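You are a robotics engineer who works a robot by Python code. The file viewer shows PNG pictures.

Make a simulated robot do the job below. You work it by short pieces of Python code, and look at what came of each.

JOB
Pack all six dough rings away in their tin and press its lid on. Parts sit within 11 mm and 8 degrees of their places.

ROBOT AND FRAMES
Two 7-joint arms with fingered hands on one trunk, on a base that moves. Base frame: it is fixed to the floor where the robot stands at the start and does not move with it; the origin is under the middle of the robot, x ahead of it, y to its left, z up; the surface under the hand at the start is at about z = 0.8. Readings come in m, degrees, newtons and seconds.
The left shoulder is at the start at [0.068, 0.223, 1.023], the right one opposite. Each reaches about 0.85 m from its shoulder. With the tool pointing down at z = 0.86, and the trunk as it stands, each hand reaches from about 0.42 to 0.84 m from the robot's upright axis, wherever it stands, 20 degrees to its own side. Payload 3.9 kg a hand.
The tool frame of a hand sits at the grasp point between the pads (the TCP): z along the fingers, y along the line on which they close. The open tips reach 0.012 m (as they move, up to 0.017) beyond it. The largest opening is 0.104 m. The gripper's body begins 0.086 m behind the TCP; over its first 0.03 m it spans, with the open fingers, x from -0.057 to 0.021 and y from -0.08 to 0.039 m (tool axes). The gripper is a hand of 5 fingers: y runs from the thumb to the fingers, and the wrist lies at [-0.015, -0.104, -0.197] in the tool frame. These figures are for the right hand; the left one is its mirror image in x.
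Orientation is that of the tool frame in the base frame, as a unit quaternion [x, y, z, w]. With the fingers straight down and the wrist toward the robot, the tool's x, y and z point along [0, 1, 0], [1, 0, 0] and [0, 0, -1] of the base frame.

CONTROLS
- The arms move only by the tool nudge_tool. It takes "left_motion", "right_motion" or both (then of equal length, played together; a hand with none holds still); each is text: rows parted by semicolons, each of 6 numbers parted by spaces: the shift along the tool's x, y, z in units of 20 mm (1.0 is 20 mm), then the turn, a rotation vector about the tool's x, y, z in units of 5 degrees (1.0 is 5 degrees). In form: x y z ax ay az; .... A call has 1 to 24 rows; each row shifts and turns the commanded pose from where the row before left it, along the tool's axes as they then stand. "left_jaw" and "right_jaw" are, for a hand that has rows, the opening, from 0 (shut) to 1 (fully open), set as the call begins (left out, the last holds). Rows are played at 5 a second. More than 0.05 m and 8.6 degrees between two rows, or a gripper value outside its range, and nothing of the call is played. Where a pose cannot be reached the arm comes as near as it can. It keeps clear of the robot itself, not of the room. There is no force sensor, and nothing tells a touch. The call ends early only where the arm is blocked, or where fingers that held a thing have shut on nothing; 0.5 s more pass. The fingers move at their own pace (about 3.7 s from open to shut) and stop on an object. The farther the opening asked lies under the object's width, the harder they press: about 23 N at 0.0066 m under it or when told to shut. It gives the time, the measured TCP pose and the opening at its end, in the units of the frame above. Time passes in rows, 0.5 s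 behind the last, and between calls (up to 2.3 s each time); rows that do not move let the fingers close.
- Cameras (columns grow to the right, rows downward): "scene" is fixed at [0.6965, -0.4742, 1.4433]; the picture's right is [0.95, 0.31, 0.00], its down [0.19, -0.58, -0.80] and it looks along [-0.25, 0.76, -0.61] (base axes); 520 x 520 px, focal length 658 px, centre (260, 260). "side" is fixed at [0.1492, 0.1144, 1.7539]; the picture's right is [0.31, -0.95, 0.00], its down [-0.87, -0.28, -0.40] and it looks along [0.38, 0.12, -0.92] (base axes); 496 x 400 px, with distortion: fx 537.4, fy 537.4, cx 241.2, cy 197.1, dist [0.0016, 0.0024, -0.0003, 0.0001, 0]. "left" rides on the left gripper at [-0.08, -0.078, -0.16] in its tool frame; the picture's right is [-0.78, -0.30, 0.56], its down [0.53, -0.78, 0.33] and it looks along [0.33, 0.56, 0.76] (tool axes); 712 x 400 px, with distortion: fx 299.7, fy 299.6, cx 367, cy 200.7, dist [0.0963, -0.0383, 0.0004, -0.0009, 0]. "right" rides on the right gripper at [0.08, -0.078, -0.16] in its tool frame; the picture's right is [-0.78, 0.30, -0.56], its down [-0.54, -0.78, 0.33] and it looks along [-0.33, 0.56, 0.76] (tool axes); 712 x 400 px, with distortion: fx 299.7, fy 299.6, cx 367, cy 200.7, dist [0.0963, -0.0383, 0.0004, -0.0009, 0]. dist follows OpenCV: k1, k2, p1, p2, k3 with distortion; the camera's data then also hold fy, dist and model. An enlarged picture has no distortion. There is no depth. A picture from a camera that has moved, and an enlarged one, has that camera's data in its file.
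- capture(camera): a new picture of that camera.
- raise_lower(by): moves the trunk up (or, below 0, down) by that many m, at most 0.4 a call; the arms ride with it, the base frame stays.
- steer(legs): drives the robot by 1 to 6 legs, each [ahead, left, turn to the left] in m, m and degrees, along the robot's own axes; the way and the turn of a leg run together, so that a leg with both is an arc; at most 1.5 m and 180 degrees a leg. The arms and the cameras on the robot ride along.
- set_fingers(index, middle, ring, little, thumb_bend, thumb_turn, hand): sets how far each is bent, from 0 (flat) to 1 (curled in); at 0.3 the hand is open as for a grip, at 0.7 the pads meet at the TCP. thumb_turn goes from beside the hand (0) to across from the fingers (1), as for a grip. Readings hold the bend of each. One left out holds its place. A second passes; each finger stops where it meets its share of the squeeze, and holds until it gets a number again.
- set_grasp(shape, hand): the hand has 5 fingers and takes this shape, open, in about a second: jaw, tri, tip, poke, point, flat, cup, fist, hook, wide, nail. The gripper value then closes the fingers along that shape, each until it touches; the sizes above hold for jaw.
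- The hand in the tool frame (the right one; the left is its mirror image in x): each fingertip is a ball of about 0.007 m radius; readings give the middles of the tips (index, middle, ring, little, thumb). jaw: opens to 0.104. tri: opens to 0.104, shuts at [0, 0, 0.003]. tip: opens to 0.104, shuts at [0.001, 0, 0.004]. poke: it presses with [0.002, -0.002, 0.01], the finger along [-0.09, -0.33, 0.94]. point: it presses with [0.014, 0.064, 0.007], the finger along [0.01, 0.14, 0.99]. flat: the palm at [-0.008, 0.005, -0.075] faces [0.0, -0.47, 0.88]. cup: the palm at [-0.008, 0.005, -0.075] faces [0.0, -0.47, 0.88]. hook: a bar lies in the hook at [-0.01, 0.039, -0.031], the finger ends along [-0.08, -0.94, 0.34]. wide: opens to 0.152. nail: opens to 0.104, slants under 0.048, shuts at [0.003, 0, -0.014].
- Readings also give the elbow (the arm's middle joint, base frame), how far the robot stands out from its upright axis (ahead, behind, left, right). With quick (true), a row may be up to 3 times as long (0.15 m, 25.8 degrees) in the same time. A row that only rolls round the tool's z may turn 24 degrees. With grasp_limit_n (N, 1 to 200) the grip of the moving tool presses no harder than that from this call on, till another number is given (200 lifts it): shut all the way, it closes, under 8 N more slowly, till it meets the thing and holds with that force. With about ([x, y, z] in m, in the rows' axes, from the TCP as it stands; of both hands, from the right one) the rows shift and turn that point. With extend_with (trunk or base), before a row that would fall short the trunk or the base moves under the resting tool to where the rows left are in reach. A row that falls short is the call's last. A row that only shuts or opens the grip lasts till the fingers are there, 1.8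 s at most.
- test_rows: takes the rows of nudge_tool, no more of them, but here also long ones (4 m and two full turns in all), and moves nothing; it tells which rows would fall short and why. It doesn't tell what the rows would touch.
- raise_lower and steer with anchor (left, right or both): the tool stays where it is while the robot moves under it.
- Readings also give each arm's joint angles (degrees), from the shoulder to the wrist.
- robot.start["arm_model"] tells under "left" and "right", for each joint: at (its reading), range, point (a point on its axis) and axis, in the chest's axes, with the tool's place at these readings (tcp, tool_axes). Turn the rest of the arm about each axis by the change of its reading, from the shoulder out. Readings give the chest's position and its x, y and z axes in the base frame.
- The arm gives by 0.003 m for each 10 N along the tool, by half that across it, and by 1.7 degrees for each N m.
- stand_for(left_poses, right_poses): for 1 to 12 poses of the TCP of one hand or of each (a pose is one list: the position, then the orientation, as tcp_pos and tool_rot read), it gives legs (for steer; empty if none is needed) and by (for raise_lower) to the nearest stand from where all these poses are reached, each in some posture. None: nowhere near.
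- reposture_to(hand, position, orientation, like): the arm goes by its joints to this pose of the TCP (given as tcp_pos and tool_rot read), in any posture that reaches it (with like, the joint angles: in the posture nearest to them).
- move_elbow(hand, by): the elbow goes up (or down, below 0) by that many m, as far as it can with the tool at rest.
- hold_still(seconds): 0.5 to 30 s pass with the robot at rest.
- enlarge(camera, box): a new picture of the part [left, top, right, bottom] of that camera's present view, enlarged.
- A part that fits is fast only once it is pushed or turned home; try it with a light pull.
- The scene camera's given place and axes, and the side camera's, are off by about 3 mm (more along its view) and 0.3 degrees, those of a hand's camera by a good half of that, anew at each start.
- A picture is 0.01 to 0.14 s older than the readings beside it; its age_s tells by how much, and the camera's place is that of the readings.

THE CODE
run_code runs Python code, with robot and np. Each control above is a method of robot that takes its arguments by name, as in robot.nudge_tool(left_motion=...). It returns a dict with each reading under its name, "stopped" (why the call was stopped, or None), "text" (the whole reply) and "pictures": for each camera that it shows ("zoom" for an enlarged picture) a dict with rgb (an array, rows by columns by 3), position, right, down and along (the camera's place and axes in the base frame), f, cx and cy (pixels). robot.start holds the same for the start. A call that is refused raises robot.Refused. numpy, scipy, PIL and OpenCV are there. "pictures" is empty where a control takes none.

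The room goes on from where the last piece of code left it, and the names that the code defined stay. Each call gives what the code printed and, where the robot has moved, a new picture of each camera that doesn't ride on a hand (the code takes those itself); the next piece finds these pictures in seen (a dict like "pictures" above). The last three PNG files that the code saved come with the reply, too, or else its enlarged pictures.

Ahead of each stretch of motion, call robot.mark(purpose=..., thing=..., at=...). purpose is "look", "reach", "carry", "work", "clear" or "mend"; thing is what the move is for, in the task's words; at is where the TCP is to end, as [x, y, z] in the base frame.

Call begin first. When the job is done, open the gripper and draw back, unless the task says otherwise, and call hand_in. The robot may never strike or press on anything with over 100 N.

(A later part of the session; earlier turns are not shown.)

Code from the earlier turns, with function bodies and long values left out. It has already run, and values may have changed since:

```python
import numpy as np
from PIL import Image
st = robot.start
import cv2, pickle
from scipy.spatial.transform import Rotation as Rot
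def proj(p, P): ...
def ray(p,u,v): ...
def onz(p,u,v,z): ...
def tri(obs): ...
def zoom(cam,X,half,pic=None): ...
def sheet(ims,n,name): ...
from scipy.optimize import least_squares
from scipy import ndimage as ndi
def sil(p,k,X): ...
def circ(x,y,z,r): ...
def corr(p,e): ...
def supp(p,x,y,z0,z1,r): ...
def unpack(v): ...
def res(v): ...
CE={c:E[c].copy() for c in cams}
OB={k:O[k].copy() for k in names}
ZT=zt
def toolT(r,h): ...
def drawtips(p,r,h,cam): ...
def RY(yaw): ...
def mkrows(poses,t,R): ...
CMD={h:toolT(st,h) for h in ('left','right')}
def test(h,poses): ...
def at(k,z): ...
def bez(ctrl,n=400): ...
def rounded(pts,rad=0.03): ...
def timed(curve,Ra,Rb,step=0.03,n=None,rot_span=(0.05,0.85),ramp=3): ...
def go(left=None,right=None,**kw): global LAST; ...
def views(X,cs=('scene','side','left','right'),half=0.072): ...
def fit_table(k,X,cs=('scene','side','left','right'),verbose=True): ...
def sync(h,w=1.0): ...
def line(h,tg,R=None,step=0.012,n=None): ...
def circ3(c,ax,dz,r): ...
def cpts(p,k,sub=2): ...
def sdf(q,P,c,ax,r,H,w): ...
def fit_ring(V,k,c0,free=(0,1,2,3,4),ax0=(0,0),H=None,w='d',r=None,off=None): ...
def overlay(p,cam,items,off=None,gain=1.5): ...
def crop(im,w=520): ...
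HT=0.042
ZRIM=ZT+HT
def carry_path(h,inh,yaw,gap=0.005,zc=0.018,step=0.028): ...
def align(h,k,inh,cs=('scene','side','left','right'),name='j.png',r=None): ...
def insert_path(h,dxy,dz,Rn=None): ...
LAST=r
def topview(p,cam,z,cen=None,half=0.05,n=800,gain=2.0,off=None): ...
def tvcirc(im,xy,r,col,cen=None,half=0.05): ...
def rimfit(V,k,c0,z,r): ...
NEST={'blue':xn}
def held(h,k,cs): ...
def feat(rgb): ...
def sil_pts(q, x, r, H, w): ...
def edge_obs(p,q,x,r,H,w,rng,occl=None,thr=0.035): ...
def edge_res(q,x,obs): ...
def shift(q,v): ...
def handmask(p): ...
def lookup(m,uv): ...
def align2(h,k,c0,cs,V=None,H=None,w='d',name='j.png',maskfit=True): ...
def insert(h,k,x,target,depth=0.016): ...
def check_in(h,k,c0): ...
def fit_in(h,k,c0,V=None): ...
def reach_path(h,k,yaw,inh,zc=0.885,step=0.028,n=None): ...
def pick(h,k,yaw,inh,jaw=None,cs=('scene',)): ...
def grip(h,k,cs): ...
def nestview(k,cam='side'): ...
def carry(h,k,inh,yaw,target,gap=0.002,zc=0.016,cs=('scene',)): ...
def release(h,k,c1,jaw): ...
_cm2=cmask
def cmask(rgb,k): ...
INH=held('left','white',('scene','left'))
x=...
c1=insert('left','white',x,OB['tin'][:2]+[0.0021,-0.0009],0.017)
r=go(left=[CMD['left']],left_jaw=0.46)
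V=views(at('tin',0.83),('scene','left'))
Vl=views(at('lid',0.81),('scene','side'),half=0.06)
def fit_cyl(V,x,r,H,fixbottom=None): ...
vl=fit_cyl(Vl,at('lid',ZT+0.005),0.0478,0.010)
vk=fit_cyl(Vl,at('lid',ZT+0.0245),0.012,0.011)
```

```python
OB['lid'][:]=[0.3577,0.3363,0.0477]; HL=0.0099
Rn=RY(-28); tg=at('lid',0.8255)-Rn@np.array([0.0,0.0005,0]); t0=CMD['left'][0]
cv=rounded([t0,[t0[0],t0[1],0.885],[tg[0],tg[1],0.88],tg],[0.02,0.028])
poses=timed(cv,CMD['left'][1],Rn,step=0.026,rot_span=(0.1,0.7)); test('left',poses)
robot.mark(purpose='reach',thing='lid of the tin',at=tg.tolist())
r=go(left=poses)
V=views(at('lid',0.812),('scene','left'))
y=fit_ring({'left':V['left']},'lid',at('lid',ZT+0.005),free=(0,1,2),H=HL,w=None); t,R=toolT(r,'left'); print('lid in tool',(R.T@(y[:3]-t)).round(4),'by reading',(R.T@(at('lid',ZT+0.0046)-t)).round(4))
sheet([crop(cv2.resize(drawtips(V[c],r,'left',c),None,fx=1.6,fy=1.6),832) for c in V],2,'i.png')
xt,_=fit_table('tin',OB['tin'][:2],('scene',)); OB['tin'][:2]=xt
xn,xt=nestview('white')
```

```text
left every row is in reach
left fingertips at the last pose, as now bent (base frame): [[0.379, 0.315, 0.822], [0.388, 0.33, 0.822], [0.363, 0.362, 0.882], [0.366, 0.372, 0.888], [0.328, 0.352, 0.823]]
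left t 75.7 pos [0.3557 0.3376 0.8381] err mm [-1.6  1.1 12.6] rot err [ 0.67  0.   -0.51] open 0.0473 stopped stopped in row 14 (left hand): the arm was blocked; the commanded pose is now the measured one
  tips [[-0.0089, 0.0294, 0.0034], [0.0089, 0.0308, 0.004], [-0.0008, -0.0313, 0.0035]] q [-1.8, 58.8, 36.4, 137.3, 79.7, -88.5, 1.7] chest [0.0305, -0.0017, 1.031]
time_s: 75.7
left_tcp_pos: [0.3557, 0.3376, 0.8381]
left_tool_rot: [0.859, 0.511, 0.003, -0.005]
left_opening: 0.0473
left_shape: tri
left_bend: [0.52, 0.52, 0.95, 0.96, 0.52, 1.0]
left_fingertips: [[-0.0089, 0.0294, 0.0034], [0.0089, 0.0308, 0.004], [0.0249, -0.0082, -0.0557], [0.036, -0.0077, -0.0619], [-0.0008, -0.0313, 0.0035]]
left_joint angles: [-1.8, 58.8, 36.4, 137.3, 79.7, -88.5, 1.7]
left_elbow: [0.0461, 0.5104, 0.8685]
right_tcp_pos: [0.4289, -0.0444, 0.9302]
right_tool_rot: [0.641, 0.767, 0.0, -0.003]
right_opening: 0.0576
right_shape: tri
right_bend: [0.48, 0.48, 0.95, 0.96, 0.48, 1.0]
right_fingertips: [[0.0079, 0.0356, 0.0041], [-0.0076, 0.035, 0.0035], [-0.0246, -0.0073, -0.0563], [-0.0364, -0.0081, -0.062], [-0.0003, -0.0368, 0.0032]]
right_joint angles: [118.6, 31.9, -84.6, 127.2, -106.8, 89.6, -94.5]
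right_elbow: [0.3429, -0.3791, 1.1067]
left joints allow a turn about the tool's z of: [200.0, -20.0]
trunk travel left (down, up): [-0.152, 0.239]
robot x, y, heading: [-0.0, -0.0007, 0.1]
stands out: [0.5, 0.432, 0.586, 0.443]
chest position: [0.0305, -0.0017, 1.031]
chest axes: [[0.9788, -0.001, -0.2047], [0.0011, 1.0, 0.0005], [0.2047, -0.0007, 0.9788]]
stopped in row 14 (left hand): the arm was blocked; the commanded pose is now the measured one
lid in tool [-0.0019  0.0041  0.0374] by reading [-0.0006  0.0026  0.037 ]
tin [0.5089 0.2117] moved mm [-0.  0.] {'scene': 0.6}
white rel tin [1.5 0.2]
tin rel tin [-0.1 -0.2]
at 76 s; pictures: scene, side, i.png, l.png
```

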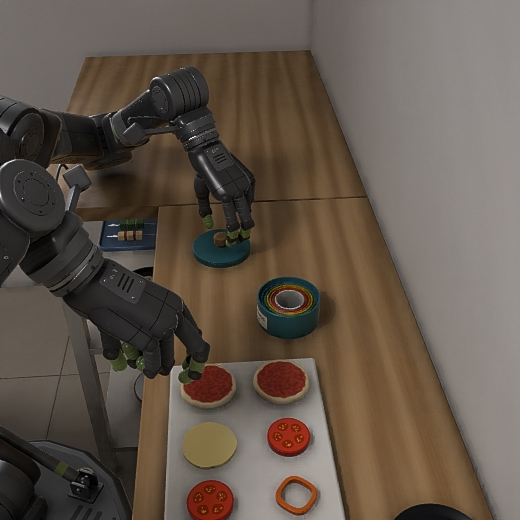

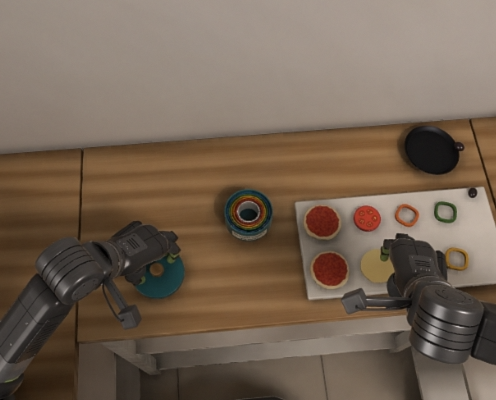

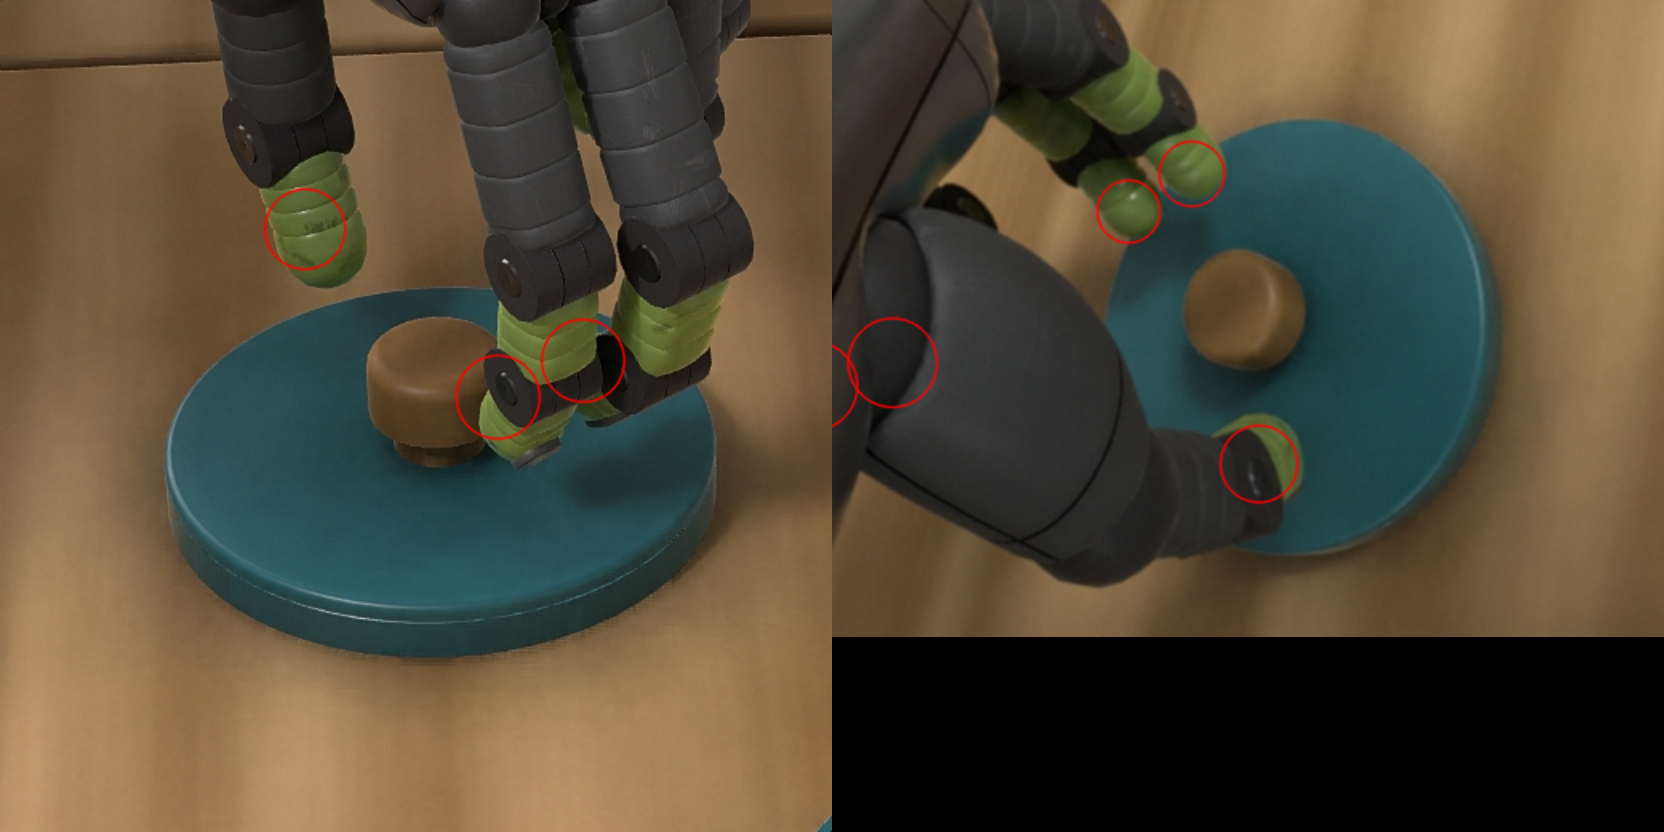

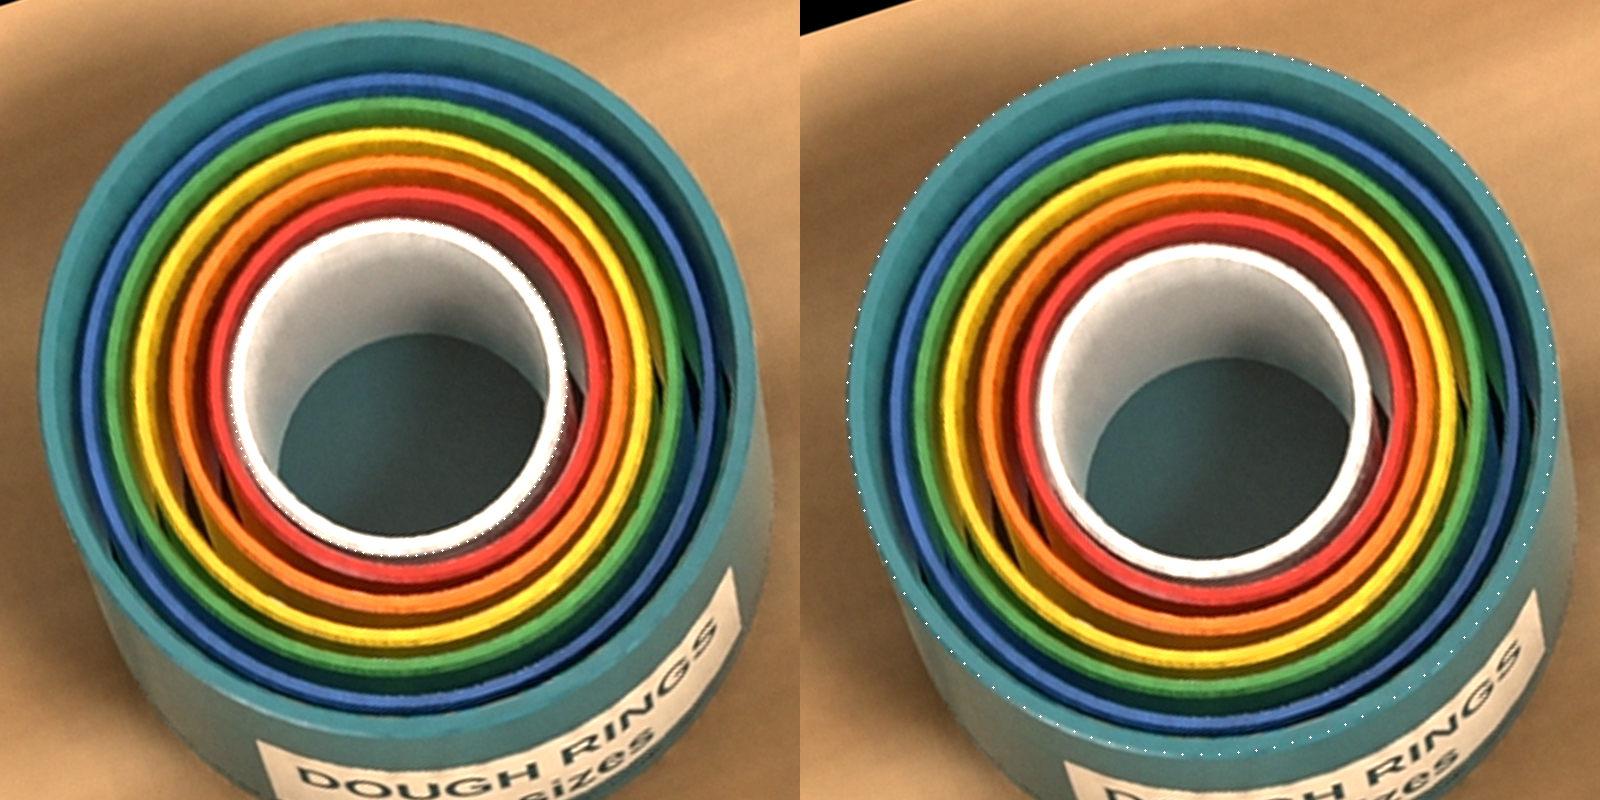

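```python
CMD['left']=toolT(LAST,'left')
a=robot.enlarge(camera='scene', box=[30,70,170,210])['pictures']['zoom']
Image.fromarray(cv2.resize(overlay(a,'scene',[],gain=2.0),None,fx=1.5,fy=1.5)).save('k.png')
AM=st['arm_model']
def fk(h,q,r=None):
    r=LAST if r is None else r; m=AM[h]; Rm=np.eye(3); tm=np.zeros(3); pts=[]
    for i in range(7):
        p=np.array(m['point'][i]); pts.append(Rm@p+tm)
        Ri=Rot.from_rotvec(np.array(m['axis'][i])*np.radians(q[i]-m['at'][i])).as_matrix()
        tm=tm+Rm@(p-Ri@p); Rm=Rm@Ri
    C=np.array(r['chest axes']).T; c=np.array(r['chest position'])
    return c+C@(Rm@np.array(m['tcp'])+tm), C@Rm@np.array(m['tool_axes']).T, [c+C@p for p in pts]
q0=np.array(LAST['left_joint angles']); t,R,pts=fk('left',q0); print(t.round(4),pts[3].round(4),np.degrees(Rot.from_matrix(R@CMD['left'][1].T).magnitude()))
print('elbow at white',fk('left',[4.2,68,25,116.7,66,-78.5,15.9])[2][3].round(3),'at tin',fk('left',[-28.0,133.4,32.2,121.3,73.9,-36.3,63.2])[2][3].round(3))
for dzc in (0,0.06):
    rr=dict(LAST); rr['chest position']=np.array(LAST['chest position'])+[0,0,dzc]; q=q0.copy()
    for ez in np.arange(0.87,1.25,0.04):
        def f(q):
            t,R,p=fk('left',q,rr); return np.r_[(t-at('lid',0.825))*100,Rot.from_matrix(R@RY(-28).T).as_rotvec()*10,(p[3][2]-ez)*100]
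        q=least_squares(f,q).x; print(dzc,round(ez,2),q.round(0),fk('left',q,rr)[2][3].round(3))
```

```text
[0.3557 0.3344 0.8398] [0.0475 0.5061 0.8659] 0.17671229679807973
elbow at white [0.072 0.527 0.909] at tin [0.231 0.45  1.193]
0 0.87 [ -7.  59.  37. 137.  79. -84.   1.] [0.034 0.507 0.87 ]
0 0.91 [-18.  65.  43. 137.  81. -75.   2.] [0.02  0.523 0.91 ]
0 0.95 [-33.  71.  53. 137.  83. -67.   3.] [0.011 0.534 0.95 ]
0 0.99 [-55.  74.  70. 137.  85. -59.   4.] [0.006 0.54  0.99 ]
0 1.03 [-82.  75.  93. 137.  87. -52.   5.] [0.005 0.541 1.03 ]
0 1.07 [-108.   73.  114.  137.   89.  -44.    5.] [0.008 0.539 1.07 ]
0 1.11 [-128.   69.  130.  137.   92.  -36.    5.] [0.015 0.531 1.11 ]
0 1.15 [-143.   64.  139.  137.   95.  -28.    4.] [0.026 0.519 1.15 ]
0 1.19 [-153.   57.  144.  137.  101.  -19.    1.] [0.042 0.501 1.19 ]
0 1.23 [-163.   49.  147.  137.  118.   -9.  -13.] [0.066 0.475 1.23 ]
0.06 0.87 [ -6.  46.  31. 135.  68. -85.  -8.] [0.019 0.463 0.87 ]
0.06 0.91 [-13.  54.  32. 135.  70. -76.  -5.] [0.006 0.491 0.91 ]
0.06 0.95 [-22.  61.  34. 135.  72. -68.  -2.] [0.001 0.511 0.95 ]
0.06 0.99 [-32.  67.  40. 135.  74. -60.   1.] [-0.     0.526  0.99 ]
0.06 1.03 [-47.  72.  50. 135.  75. -52.   3.] [0.003 0.536 1.03 ]
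0.06 1.07 [-71.  76.  69. 135.  75. -45.   6.] [0.01  0.542 1.07 ]
0.06 1.11 [-103.   77.   97.  135.   76.  -37.    9.] [0.021 0.543 1.11 ]
0.06 1.15 [-133.   74.  122.  135.   75.  -29.   13.] [0.037 0.539 1.15 ]
0.06 1.19 [-154.   69.  137.  135.   72.  -20.   19.] [0.057 0.53  1.19 ]
0.06 1.23 [-168.   62.  145.  135.   62.  -11.   33.] [0.084 0.513 1.23 ]
at 76 s; pictures: k.png
```

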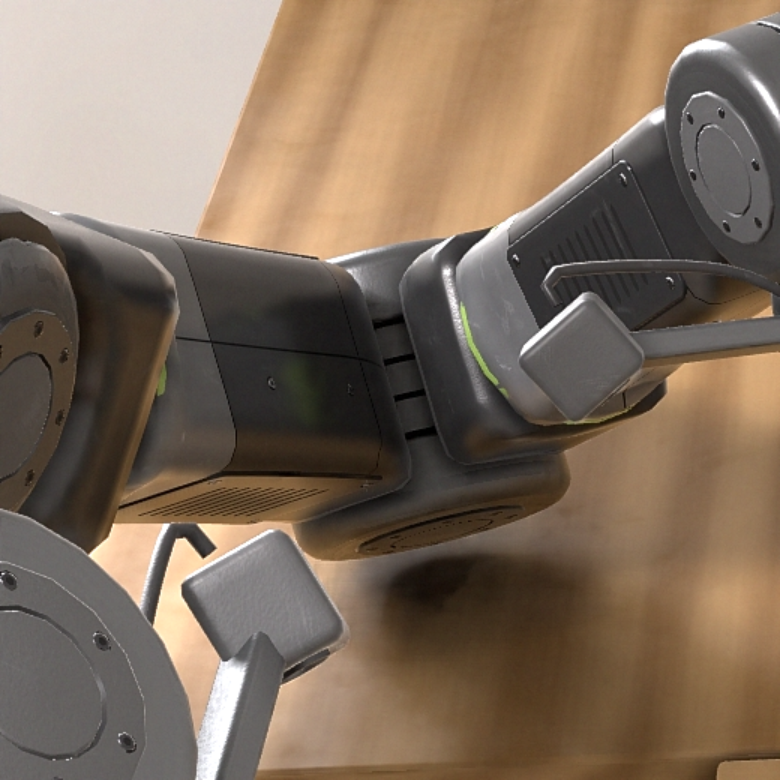

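```python
robot.mark(purpose='mend',thing='lid of the tin',at=at('lid',0.825).tolist())
r=robot.move_elbow(hand='left',by=0.09); LAST=r
print(r['stopped'],r['left_elbow'],r['left_joint angles'],r['left_tcp_pos'],r['left_tool_rot'],r['chest position'])
V=views(at('lid',0.812),('scene','left'))
y=fit_ring({'left':V['left']},'lid',at('lid',ZT+0.005),free=(0,1,2),H=HL,w=None); t,R=toolT(r,'left'); print('lid by cam - fixed',(y[:3]-at('lid',ZT+0.0046)).round(4),'in tool by reading',(R.T@(at('lid',ZT+0.0046)-t)).round(4))
if r['left_elbow'][2]>0.93 and not r['stopped']:
    CMD['left']=((CMD['left'][0]+t)/2, Rot.from_matrix([CMD['left'][1],R]).mean().as_matrix())
    robot.mark(purpose='reach',thing='lid of the tin',at=at('lid',0.825).tolist())
    r=go(left=line('left',at('lid',0.825)-RY(-28)@np.array([0,0.0005,0]),RY(-28),n=3)); print(r['left_elbow'])
    V=views(at('lid',0.812),('scene','left'))
    y=fit_ring({'left':V['left']},'lid',at('lid',ZT+0.005),free=(0,1,2),H=HL,w=None); t,R=toolT(r,'left'); print('lid in tool',(R.T@(y[:3]-t)).round(4),'by reading',(R.T@(at('lid',ZT+0.0046)-t)).round(4))
sheet([crop(cv2.resize(drawtips(V[c],r,'left',c),None,fx=1.6,fy=1.6),832) for c in V],2,'i.png')
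```

```text
None [0.0136, 0.5386, 0.956] [-34.0, 72.0, 56.4, 137.2, 84.8, -68.8, 4.4] [0.3569, 0.339, 0.8377] [0.859, 0.511, 0.003, -0.004] [0.03, 0.0018, 1.0308]
lid by cam - fixed [ 0.0011 -0.0017 -0.0005] in tool by reading [-0.0023  0.0021  0.0366]
left t 78.3 pos [0.3576 0.3364 0.826 ] err mm [ 0.3 -0.1  1. ] rot err [ 0.12 -0.2   0.01] open 0.0473 stopped None
  tips [[-0.0089, 0.0294, 0.0034], [0.0089, 0.0308, 0.004], [-0.0008, -0.0313, 0.0035]] q [-34.7, 71.4, 54.1, 137.2, 82.7, -66.5, 4.6] chest [0.0299, 0.0017, 1.0308]
[0.0119, 0.5398, 0.9554]
lid in tool [-0.003   0.002   0.0243] by reading [-0.0001  0.0001  0.0249]
at 78 s; pictures: scene, side, i.png
```

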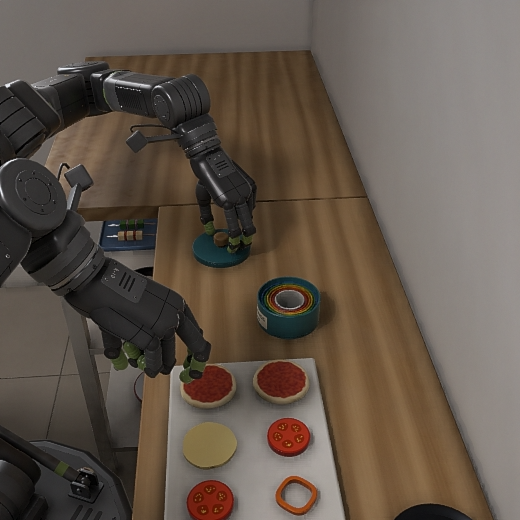

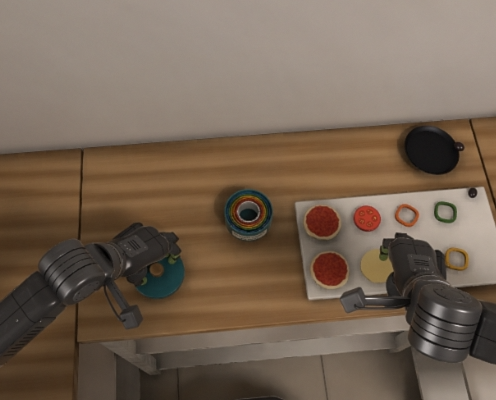

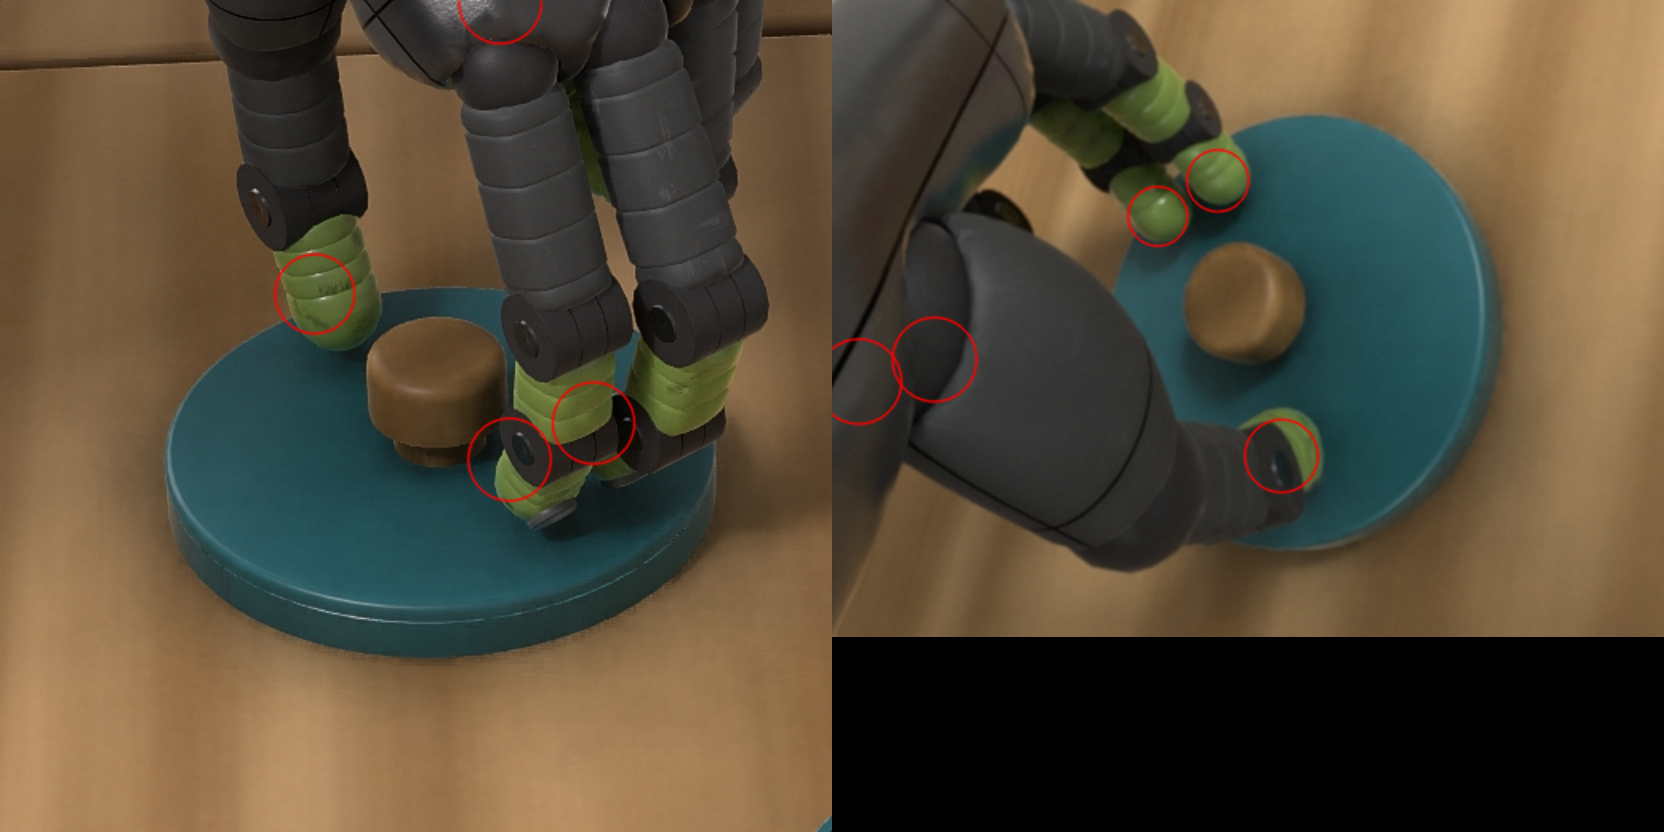

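```python
t0,R=CMD['left']; p=(t0+R@np.array([-0.0022,0.0008,0]),R)
r=go(left=[p,p,p,p],left_jaw=0.0,grasp_limit_n=14); print(r['left_elbow'])
V=views(at('lid',0.812),('scene','side','left'))
def fit_lid(V,c0,off=None):
    Q={c:corr(V[c],CE[c]) for c in V}; HM={c:handmask(V[c]) for c in V}; x=np.r_[c0,0,0]
    for rng in (10,6,3,2.5):
        O_={c:edge_obs(V[c],Q[c],x,OB['lid'][2],HL,None,rng,lambda uv:lookup(HM[c],uv)) for c in V}
        x=least_squares(lambda z:np.concatenate([edge_res(Q[c],z,O_[c]) for c in V]),x,loss='soft_l1',f_scale=0.7,x_scale=[1e-3]*3+[.02]*2).x
    return x
x=fit_lid({c:V[c] for c in('scene','side')},at('lid',ZT+0.0046)); INH=CMD['left'][1].T@(x[:3]-CMD['left'][0])
print('moved',((x[:3]-at('lid',ZT+0.0046))*1000).round(1),'tilt',np.degrees(x[3:]).round(1),INH.round(4))
sheet([crop(overlay(V[c],c,[(x,OB['lid'][2],HL,(255,255,255))])) for c in V],3,'i.png')
print(robot.capture(camera='scene').get('left_opening'))
```

```text
left t 79.6 pos [0.3584 0.3346 0.8257] err mm [1.5 0.4 0.7] rot err [ 0.12 -0.2   0.01] open 0.018 stopped None
  tips [[-0.0084, 0.0161, 0.0042], [0.0088, 0.0144, 0.0039], [-0.0006, -0.0176, 0.0027]] q [-34.7, 71.6, 53.8, 137.6, 82.3, -66.3, 5.3] chest [0.0299, 0.0017, 1.0308]
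[0.0137, 0.5426, 0.9566]
moved [ 1.5 -0.8  0. ] tilt [-0.   0.2] [0.0022 0.0014 0.0239]
None
at 80 s; pictures: scene, side, i.png
```

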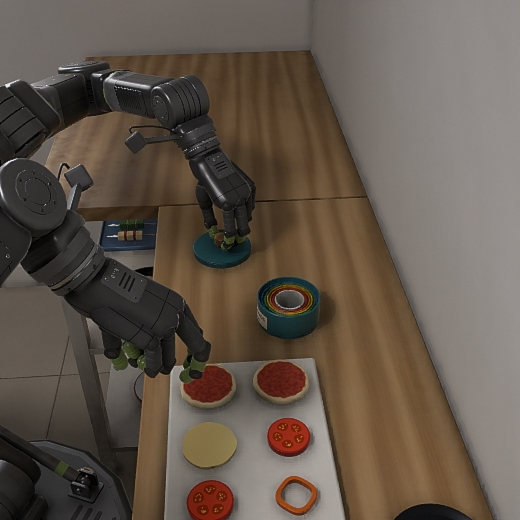

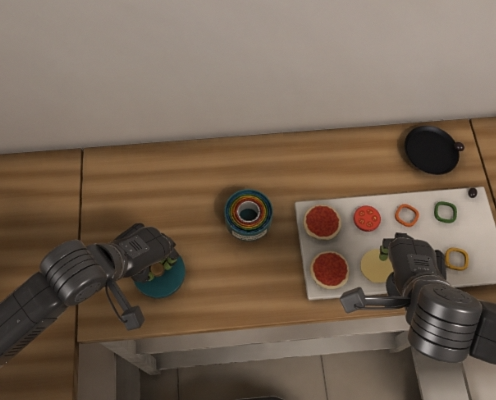

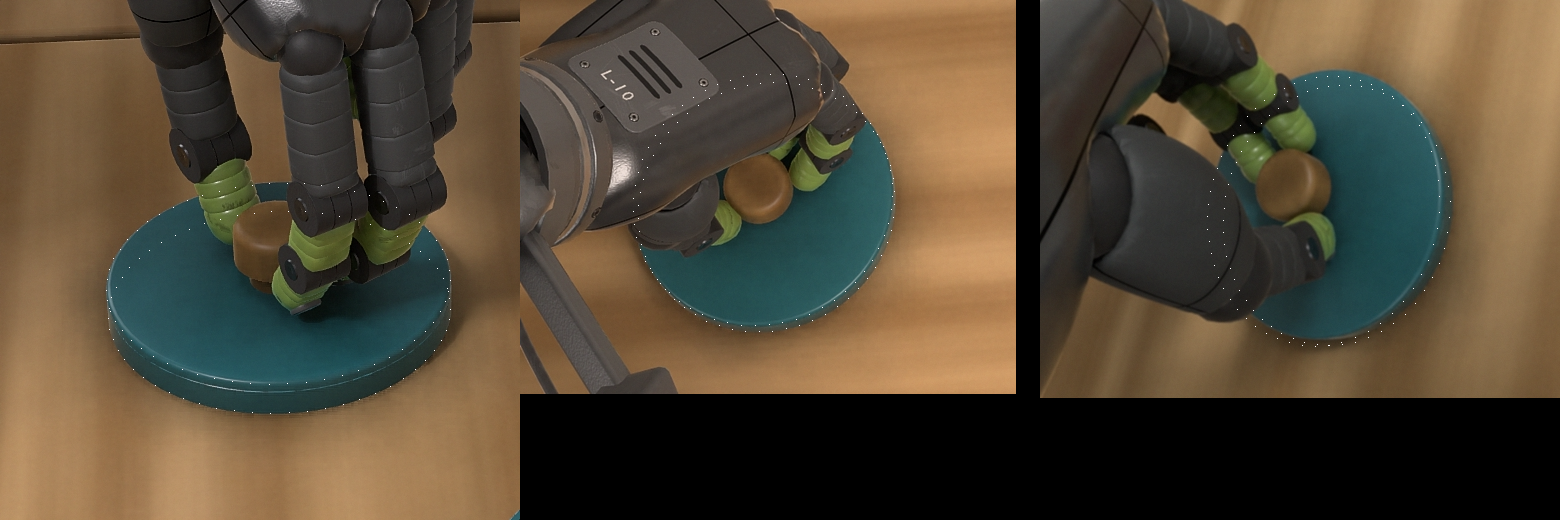

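```python
Rn=RY(-15); c0=at('tin',ZRIM+0.008+HL/2); tg=c0-Rn@INH; t0=CMD['left'][0]; zz=tg[2]+0.016
cv=rounded([t0,[t0[0],t0[1],zz],[tg[0],tg[1],zz],tg],[0.035,0.03])
poses=timed(cv,CMD['left'][1],Rn,step=0.026,rot_span=(0.3,0.9)); test('left',poses)
robot.mark(purpose='carry',thing='lid of the tin',at=(tg-[0,0,0.012]).tolist())
r=go(left=poses); print(r['left_elbow'])
V=views(at('tin',0.835),('scene','side','left','right'))
x=fit_lid({c:V[c] for c in('scene','side')},c0)
print('rel tin',((x[:3]-c0)*1000).round(1),'tilt',np.degrees(x[3:]).round(1))
xt=np.r_[at('tin',ZT+HT/2),0,0]
sheet([crop(cv2.resize(overlay(V[c],c,[(x,OB['lid'][2],HL,(255,255,255)),(xt,OB['tin'][2],HT,(255,255,0))]),None,fx=1.7,fy=1.7),884) for c in V],2,'j.png')
```

```text
left every row is in reach
left fingertips at the last pose, as now bent (base frame): [[0.521, 0.197, 0.873], [0.523, 0.215, 0.873], [0.507, 0.236, 0.933], [0.509, 0.247, 0.939], [0.49, 0.215, 0.874]]
left t 82.6 pos [0.5068 0.2099 0.8759] err mm [-0.2 -0.   0.6] rot err [-0.25 -0.05 -0.11] open 0.0157 stopped None
  tips [[-0.0085, 0.0153, 0.0044], [0.0097, 0.0131, 0.0049], [-0.0013, -0.0165, 0.0025]] q [-42.3, 122.6, 56.4, 121.2, 75.0, -53.3, 54.4] chest [0.0302, 0.0025, 1.0326]
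[0.2298, 0.4908, 1.128]
rel tin [ 0.3 -2.   0.4] tilt [1.9 2.2]
at 83 s; pictures: scene, side, j.png
```

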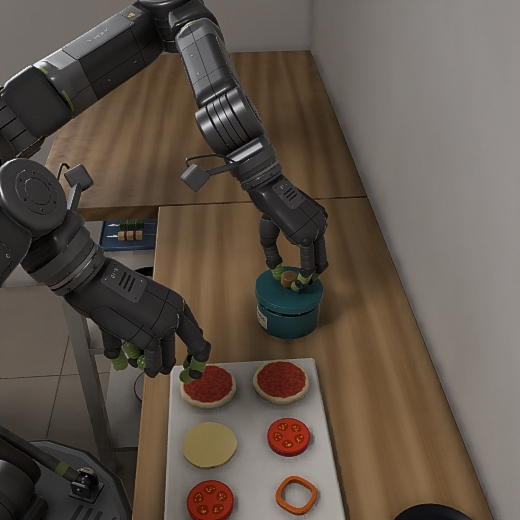

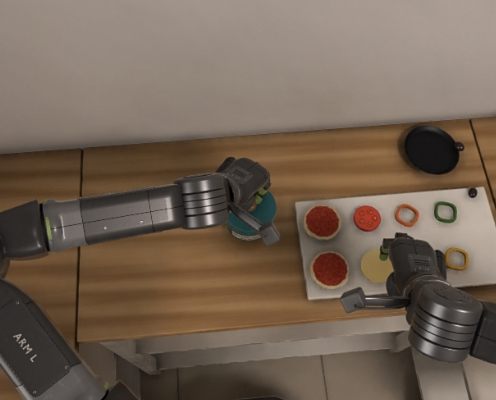

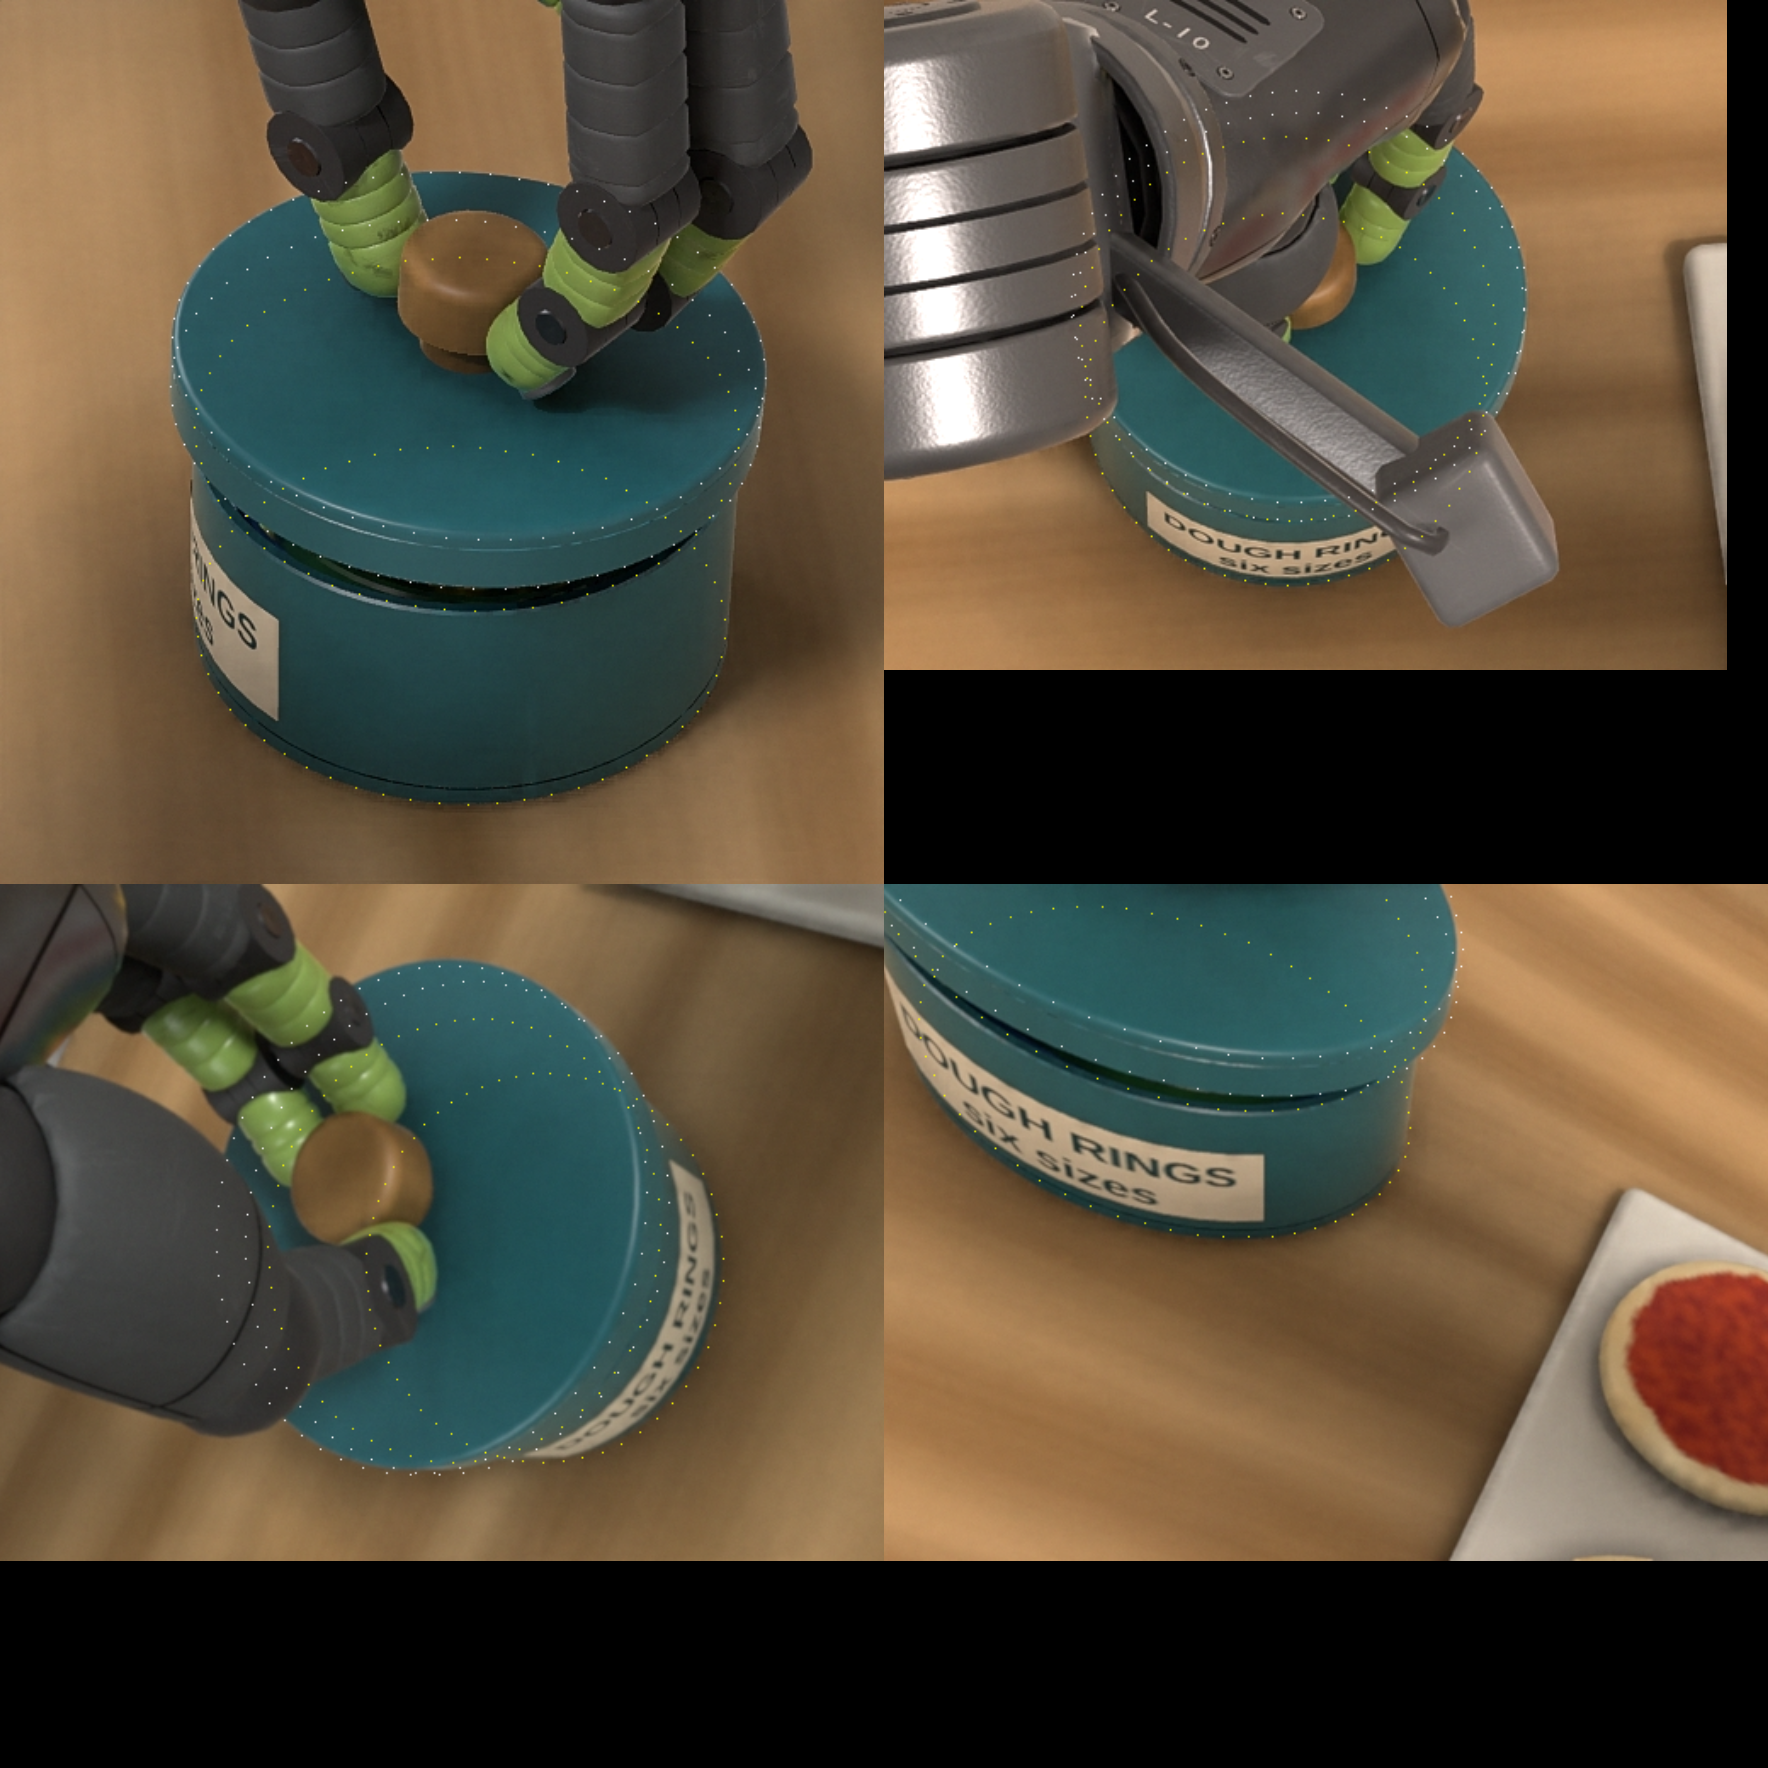

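```python
DK=vk[2]-vl[2]
def padmask(p):
    f=cv2.GaussianBlur(p['rgb'],(0,0),1).astype(float); R,G,B=f[...,0],f[...,1],f[...,2]
    return ndi.binary_dilation(ndi.binary_opening((G>R*1.03)&(B<G*0.6),iterations=2),iterations=5)
def knob_of(x):
    n=np.array([x[3],x[4],1]); n/=np.linalg.norm(n); return np.r_[x[:3]+DK*n,x[3:5]]
def fit_lid2(V,x0,name='j.png',tinz=0):
    Q={c:corr(V[c],CE[c]) for c in V}; HM={c:handmask(V[c])|padmask(V[c]) for c in V}; x=np.array(x0,float); r=OB['lid'][2]
    TM={c:ndi.binary_dilation(cmask(V[c]['rgb'],'lid'),iterations=6) for c in V}
    xt=np.r_[at('tin',ZT+HT/2+tinz),0,0]; hs=[c for c in V if c in('left','right')]
    v=np.r_[x,np.zeros(2*len(hs))]
    def qq(c,v): return shift(Q[c],v[5+2*hs.index(c):7+2*hs.index(c)]) if c in hs else Q[c]
    for rng in (9,6,3,2.5):
        O_={}
        for c in V:
            q=qq(c,v); oc=lambda uv:lookup(HM[c],uv)|~lookup(TM[c],uv)
            O_[c]=(edge_obs(V[c],q,v[:5],r,HL,None,rng,oc),edge_obs(V[c],q,knob_of(v[:5]),vk[3],vk[4],None,rng,oc),
                   edge_obs(V[c],q,xt,OB['tin'][2],HT,None,rng,lambda uv:oc(uv)|(sdf(q,uv,v[:3],v[3:5],r,HL,None)<6)))
        def f(v,sep=False):
            o={c:[edge_res(qq(c,v),v[:5],O_[c][0]),edge_res(qq(c,v),knob_of(v[:5]),O_[c][1])*0.7,edge_res(qq(c,v),xt,O_[c][2])*0.5] for c in V}
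            return o if sep else np.concatenate([np.concatenate(o[c]) for c in V])
        v=least_squares(f,v,loss='soft_l1',f_scale=0.7,x_scale=[1e-3]*3+[.02]*2+[3]*(2*len(hs))).x
    x=v[:5]; o=f(v,True)
    print('lid rel tin mm',((x[:2]-xt[:2])*1000).round(1),'bottom over rim',round((x[2]-HL/2-ZRIM)*1000,1),'tilt',np.degrees(x[3:]).round(1),'off',v[5:].round(1),{c:[round(float(np.median(abs(e))),1) if len(e) else None for e in o[c]] for c in V})
    off={c:v[5+2*i:7+2*i] for i,c in enumerate(hs)}
    sheet([crop(cv2.resize(overlay(V[c],c,[(x,r,HL,(255,255,255)),(knob_of(x),vk[3],vk[4],(255,255,255))],off),None,fx=1.25,fy=1.25),650) for c in V],3,name)
    return x
x1=fit_lid2({c:V[c] for c in('scene','side')},x)
x=fit_lid2({c:V[c] for c in('scene','side','left')},x)
def level_path(x,ctarget,fr):
    n=np.array([x[3],x[4],1]); n/=np.linalg.norm(n); rv=np.cross(n,[0,0,1]); t0,R=CMD['left']; out=[]; d=np.array(ctarget)-x[:3]
    for a,b in fr:
        Rr=Rot.from_rotvec(rv*a).as_matrix(); out.append((x[:3]+d*[a,a,b]+Rr@(t0-x[:3]),Rr@R))
    return out
if np.linalg.norm(x[:3]-x1[:3])<0.001 and np.degrees(np.linalg.norm(x[3:]-x1[3:]))<1:
    r=go(left=level_path(x,at('tin',ZRIM+0.002+HL/2),((0.5,0.2),(1,0.65),(1,1))))
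    V=views(at('tin',0.835),('scene','side','left'))
    x=fit_lid2(V,np.r_[at('tin',ZRIM+0.002+HL/2),0,0])
```

```text
lid rel tin mm [ 0.3 -2.1] bottom over rim 8.6 tilt [1.8 2.2] off [] {'scene': [0.3, 0.4, 0.2], 'side': [0.4, 0.5, 0.2]}
lid rel tin mm [ 0.3 -2.1] bottom over rim 8.6 tilt [1.8 2.2] off [-1.8 -2.9] {'scene': [0.3, 0.5, 0.2], 'side': [0.4, 0.5, 0.2], 'left': [0.2, 0.4, 0.2]}
left t 83.6 pos [0.5066 0.211  0.8708] err mm [ 0.7 -0.1  2.1] rot err [-0.21 -0.22 -0.05] open 0.0157 stopped None
  tips [[-0.0085, 0.0153, 0.0044], [0.0097, 0.0131, 0.0049], [-0.0013, -0.0165, 0.0025]] q [-42.5, 123.1, 55.5, 123.0, 69.9, -54.1, 57.6] chest [0.0303, 0.0024, 1.0326]
lid rel tin mm [ 1.1 -0.5] bottom over rim 3.2 tilt [-0.4  0.1] off [ 4.1 -2.1] {'scene': [0.3, 0.3, 0.2], 'side': [0.4, 0.3, 0.1], 'left': [0.3, 0.3, 0.3]}
at 84 s; pictures: scene, side, j.png
```

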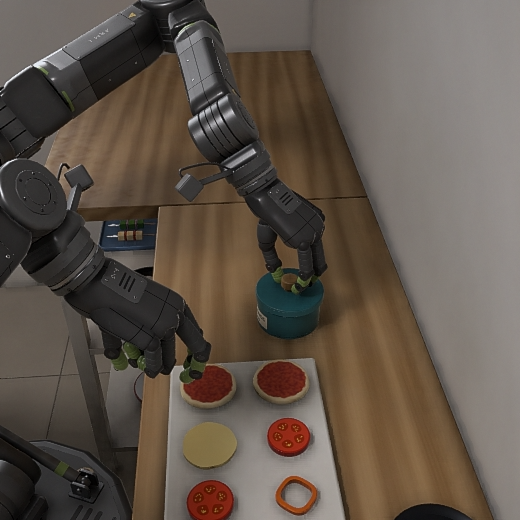

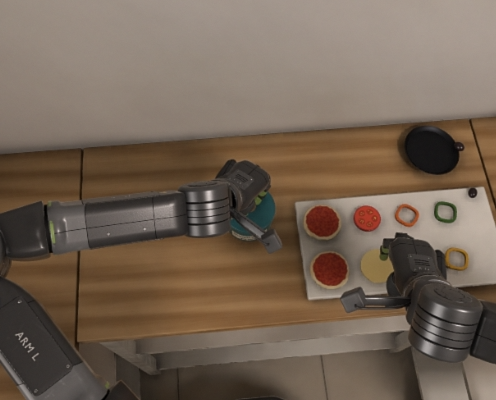

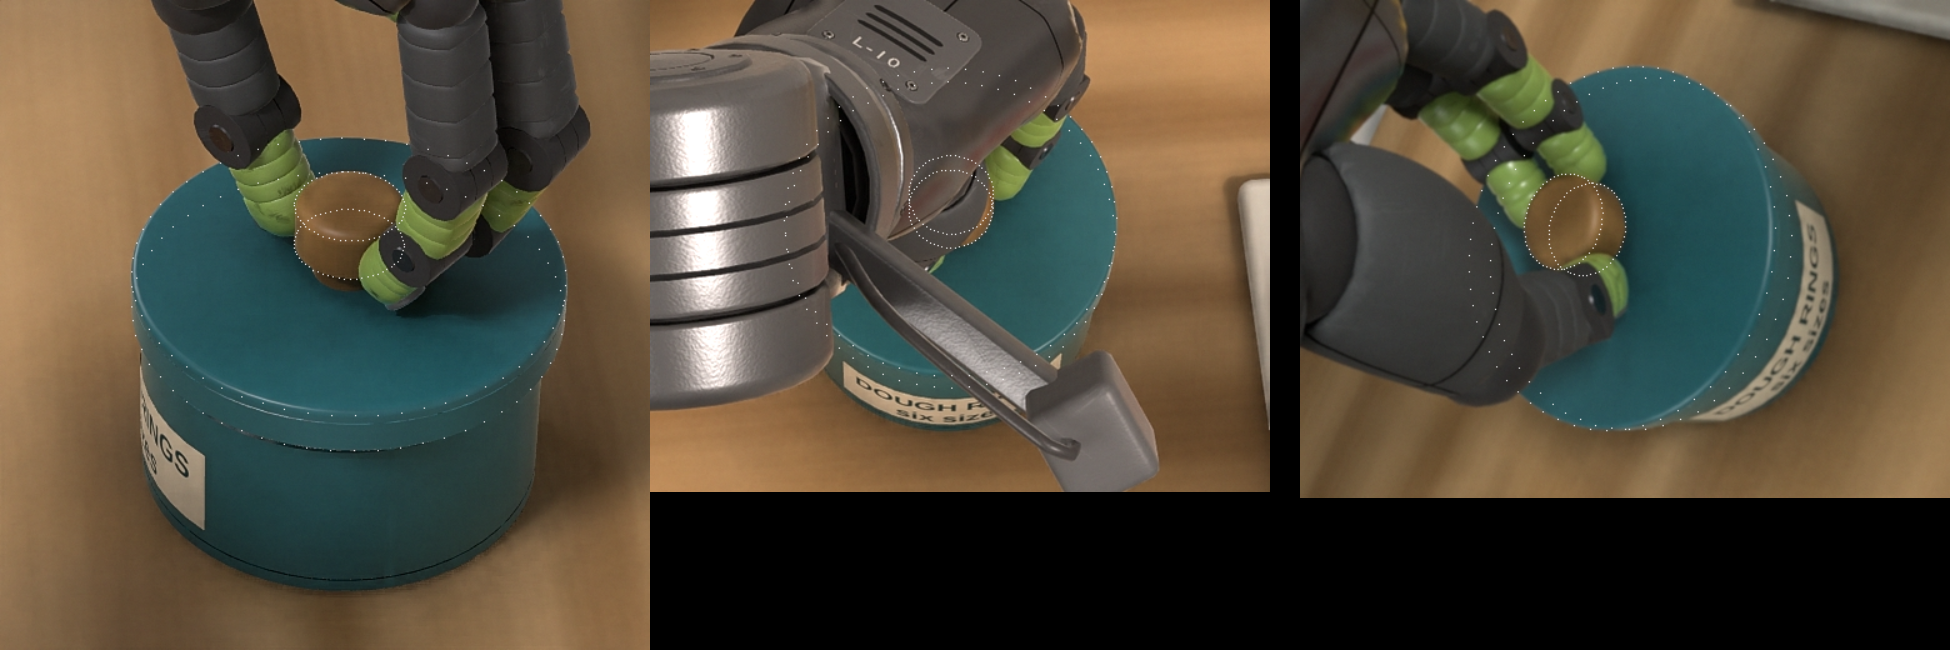

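```python
ct=at('tin',ZRIM-0.007+HL/2)+[0.0001,-0.0001,0]
r=go(left=level_path(np.r_[x[:3],0,0],ct,((1,0.1),(1,0.3),(1,0.55),(1,0.8),(1,1))))
V=views(at('tin',0.83),('scene','side','left'))
x=fit_lid2(V,np.r_[at('tin',ZRIM-0.005+HL/2),0,0])
```

```text
left t 84.9 pos [0.5067 0.2116 0.8607] err mm [1.8 0.1 2.2] rot err [-0.18 -0.06 -0.21] open 0.0157 stopped None
  tips [[-0.0081, 0.0152, 0.0033], [0.0097, 0.0131, 0.0049], [0.0005, -0.0159, 0.0029]] q [-43.6, 123.1, 54.8, 123.4, 67.8, -53.2, 58.9] chest [0.0299, 0.0023, 1.0327]
lid rel tin mm [ 0.1 -0.1] bottom over rim -6.5 tilt [-0.2 -0.1] off [-0.9 -0.9] {'scene': [0.2, 0.4, 0.4], 'side': [0.4, 0.3, 0.1], 'left': [0.5, 0.4, 0.2]}
at 85 s; pictures: scene, side, j.png
```

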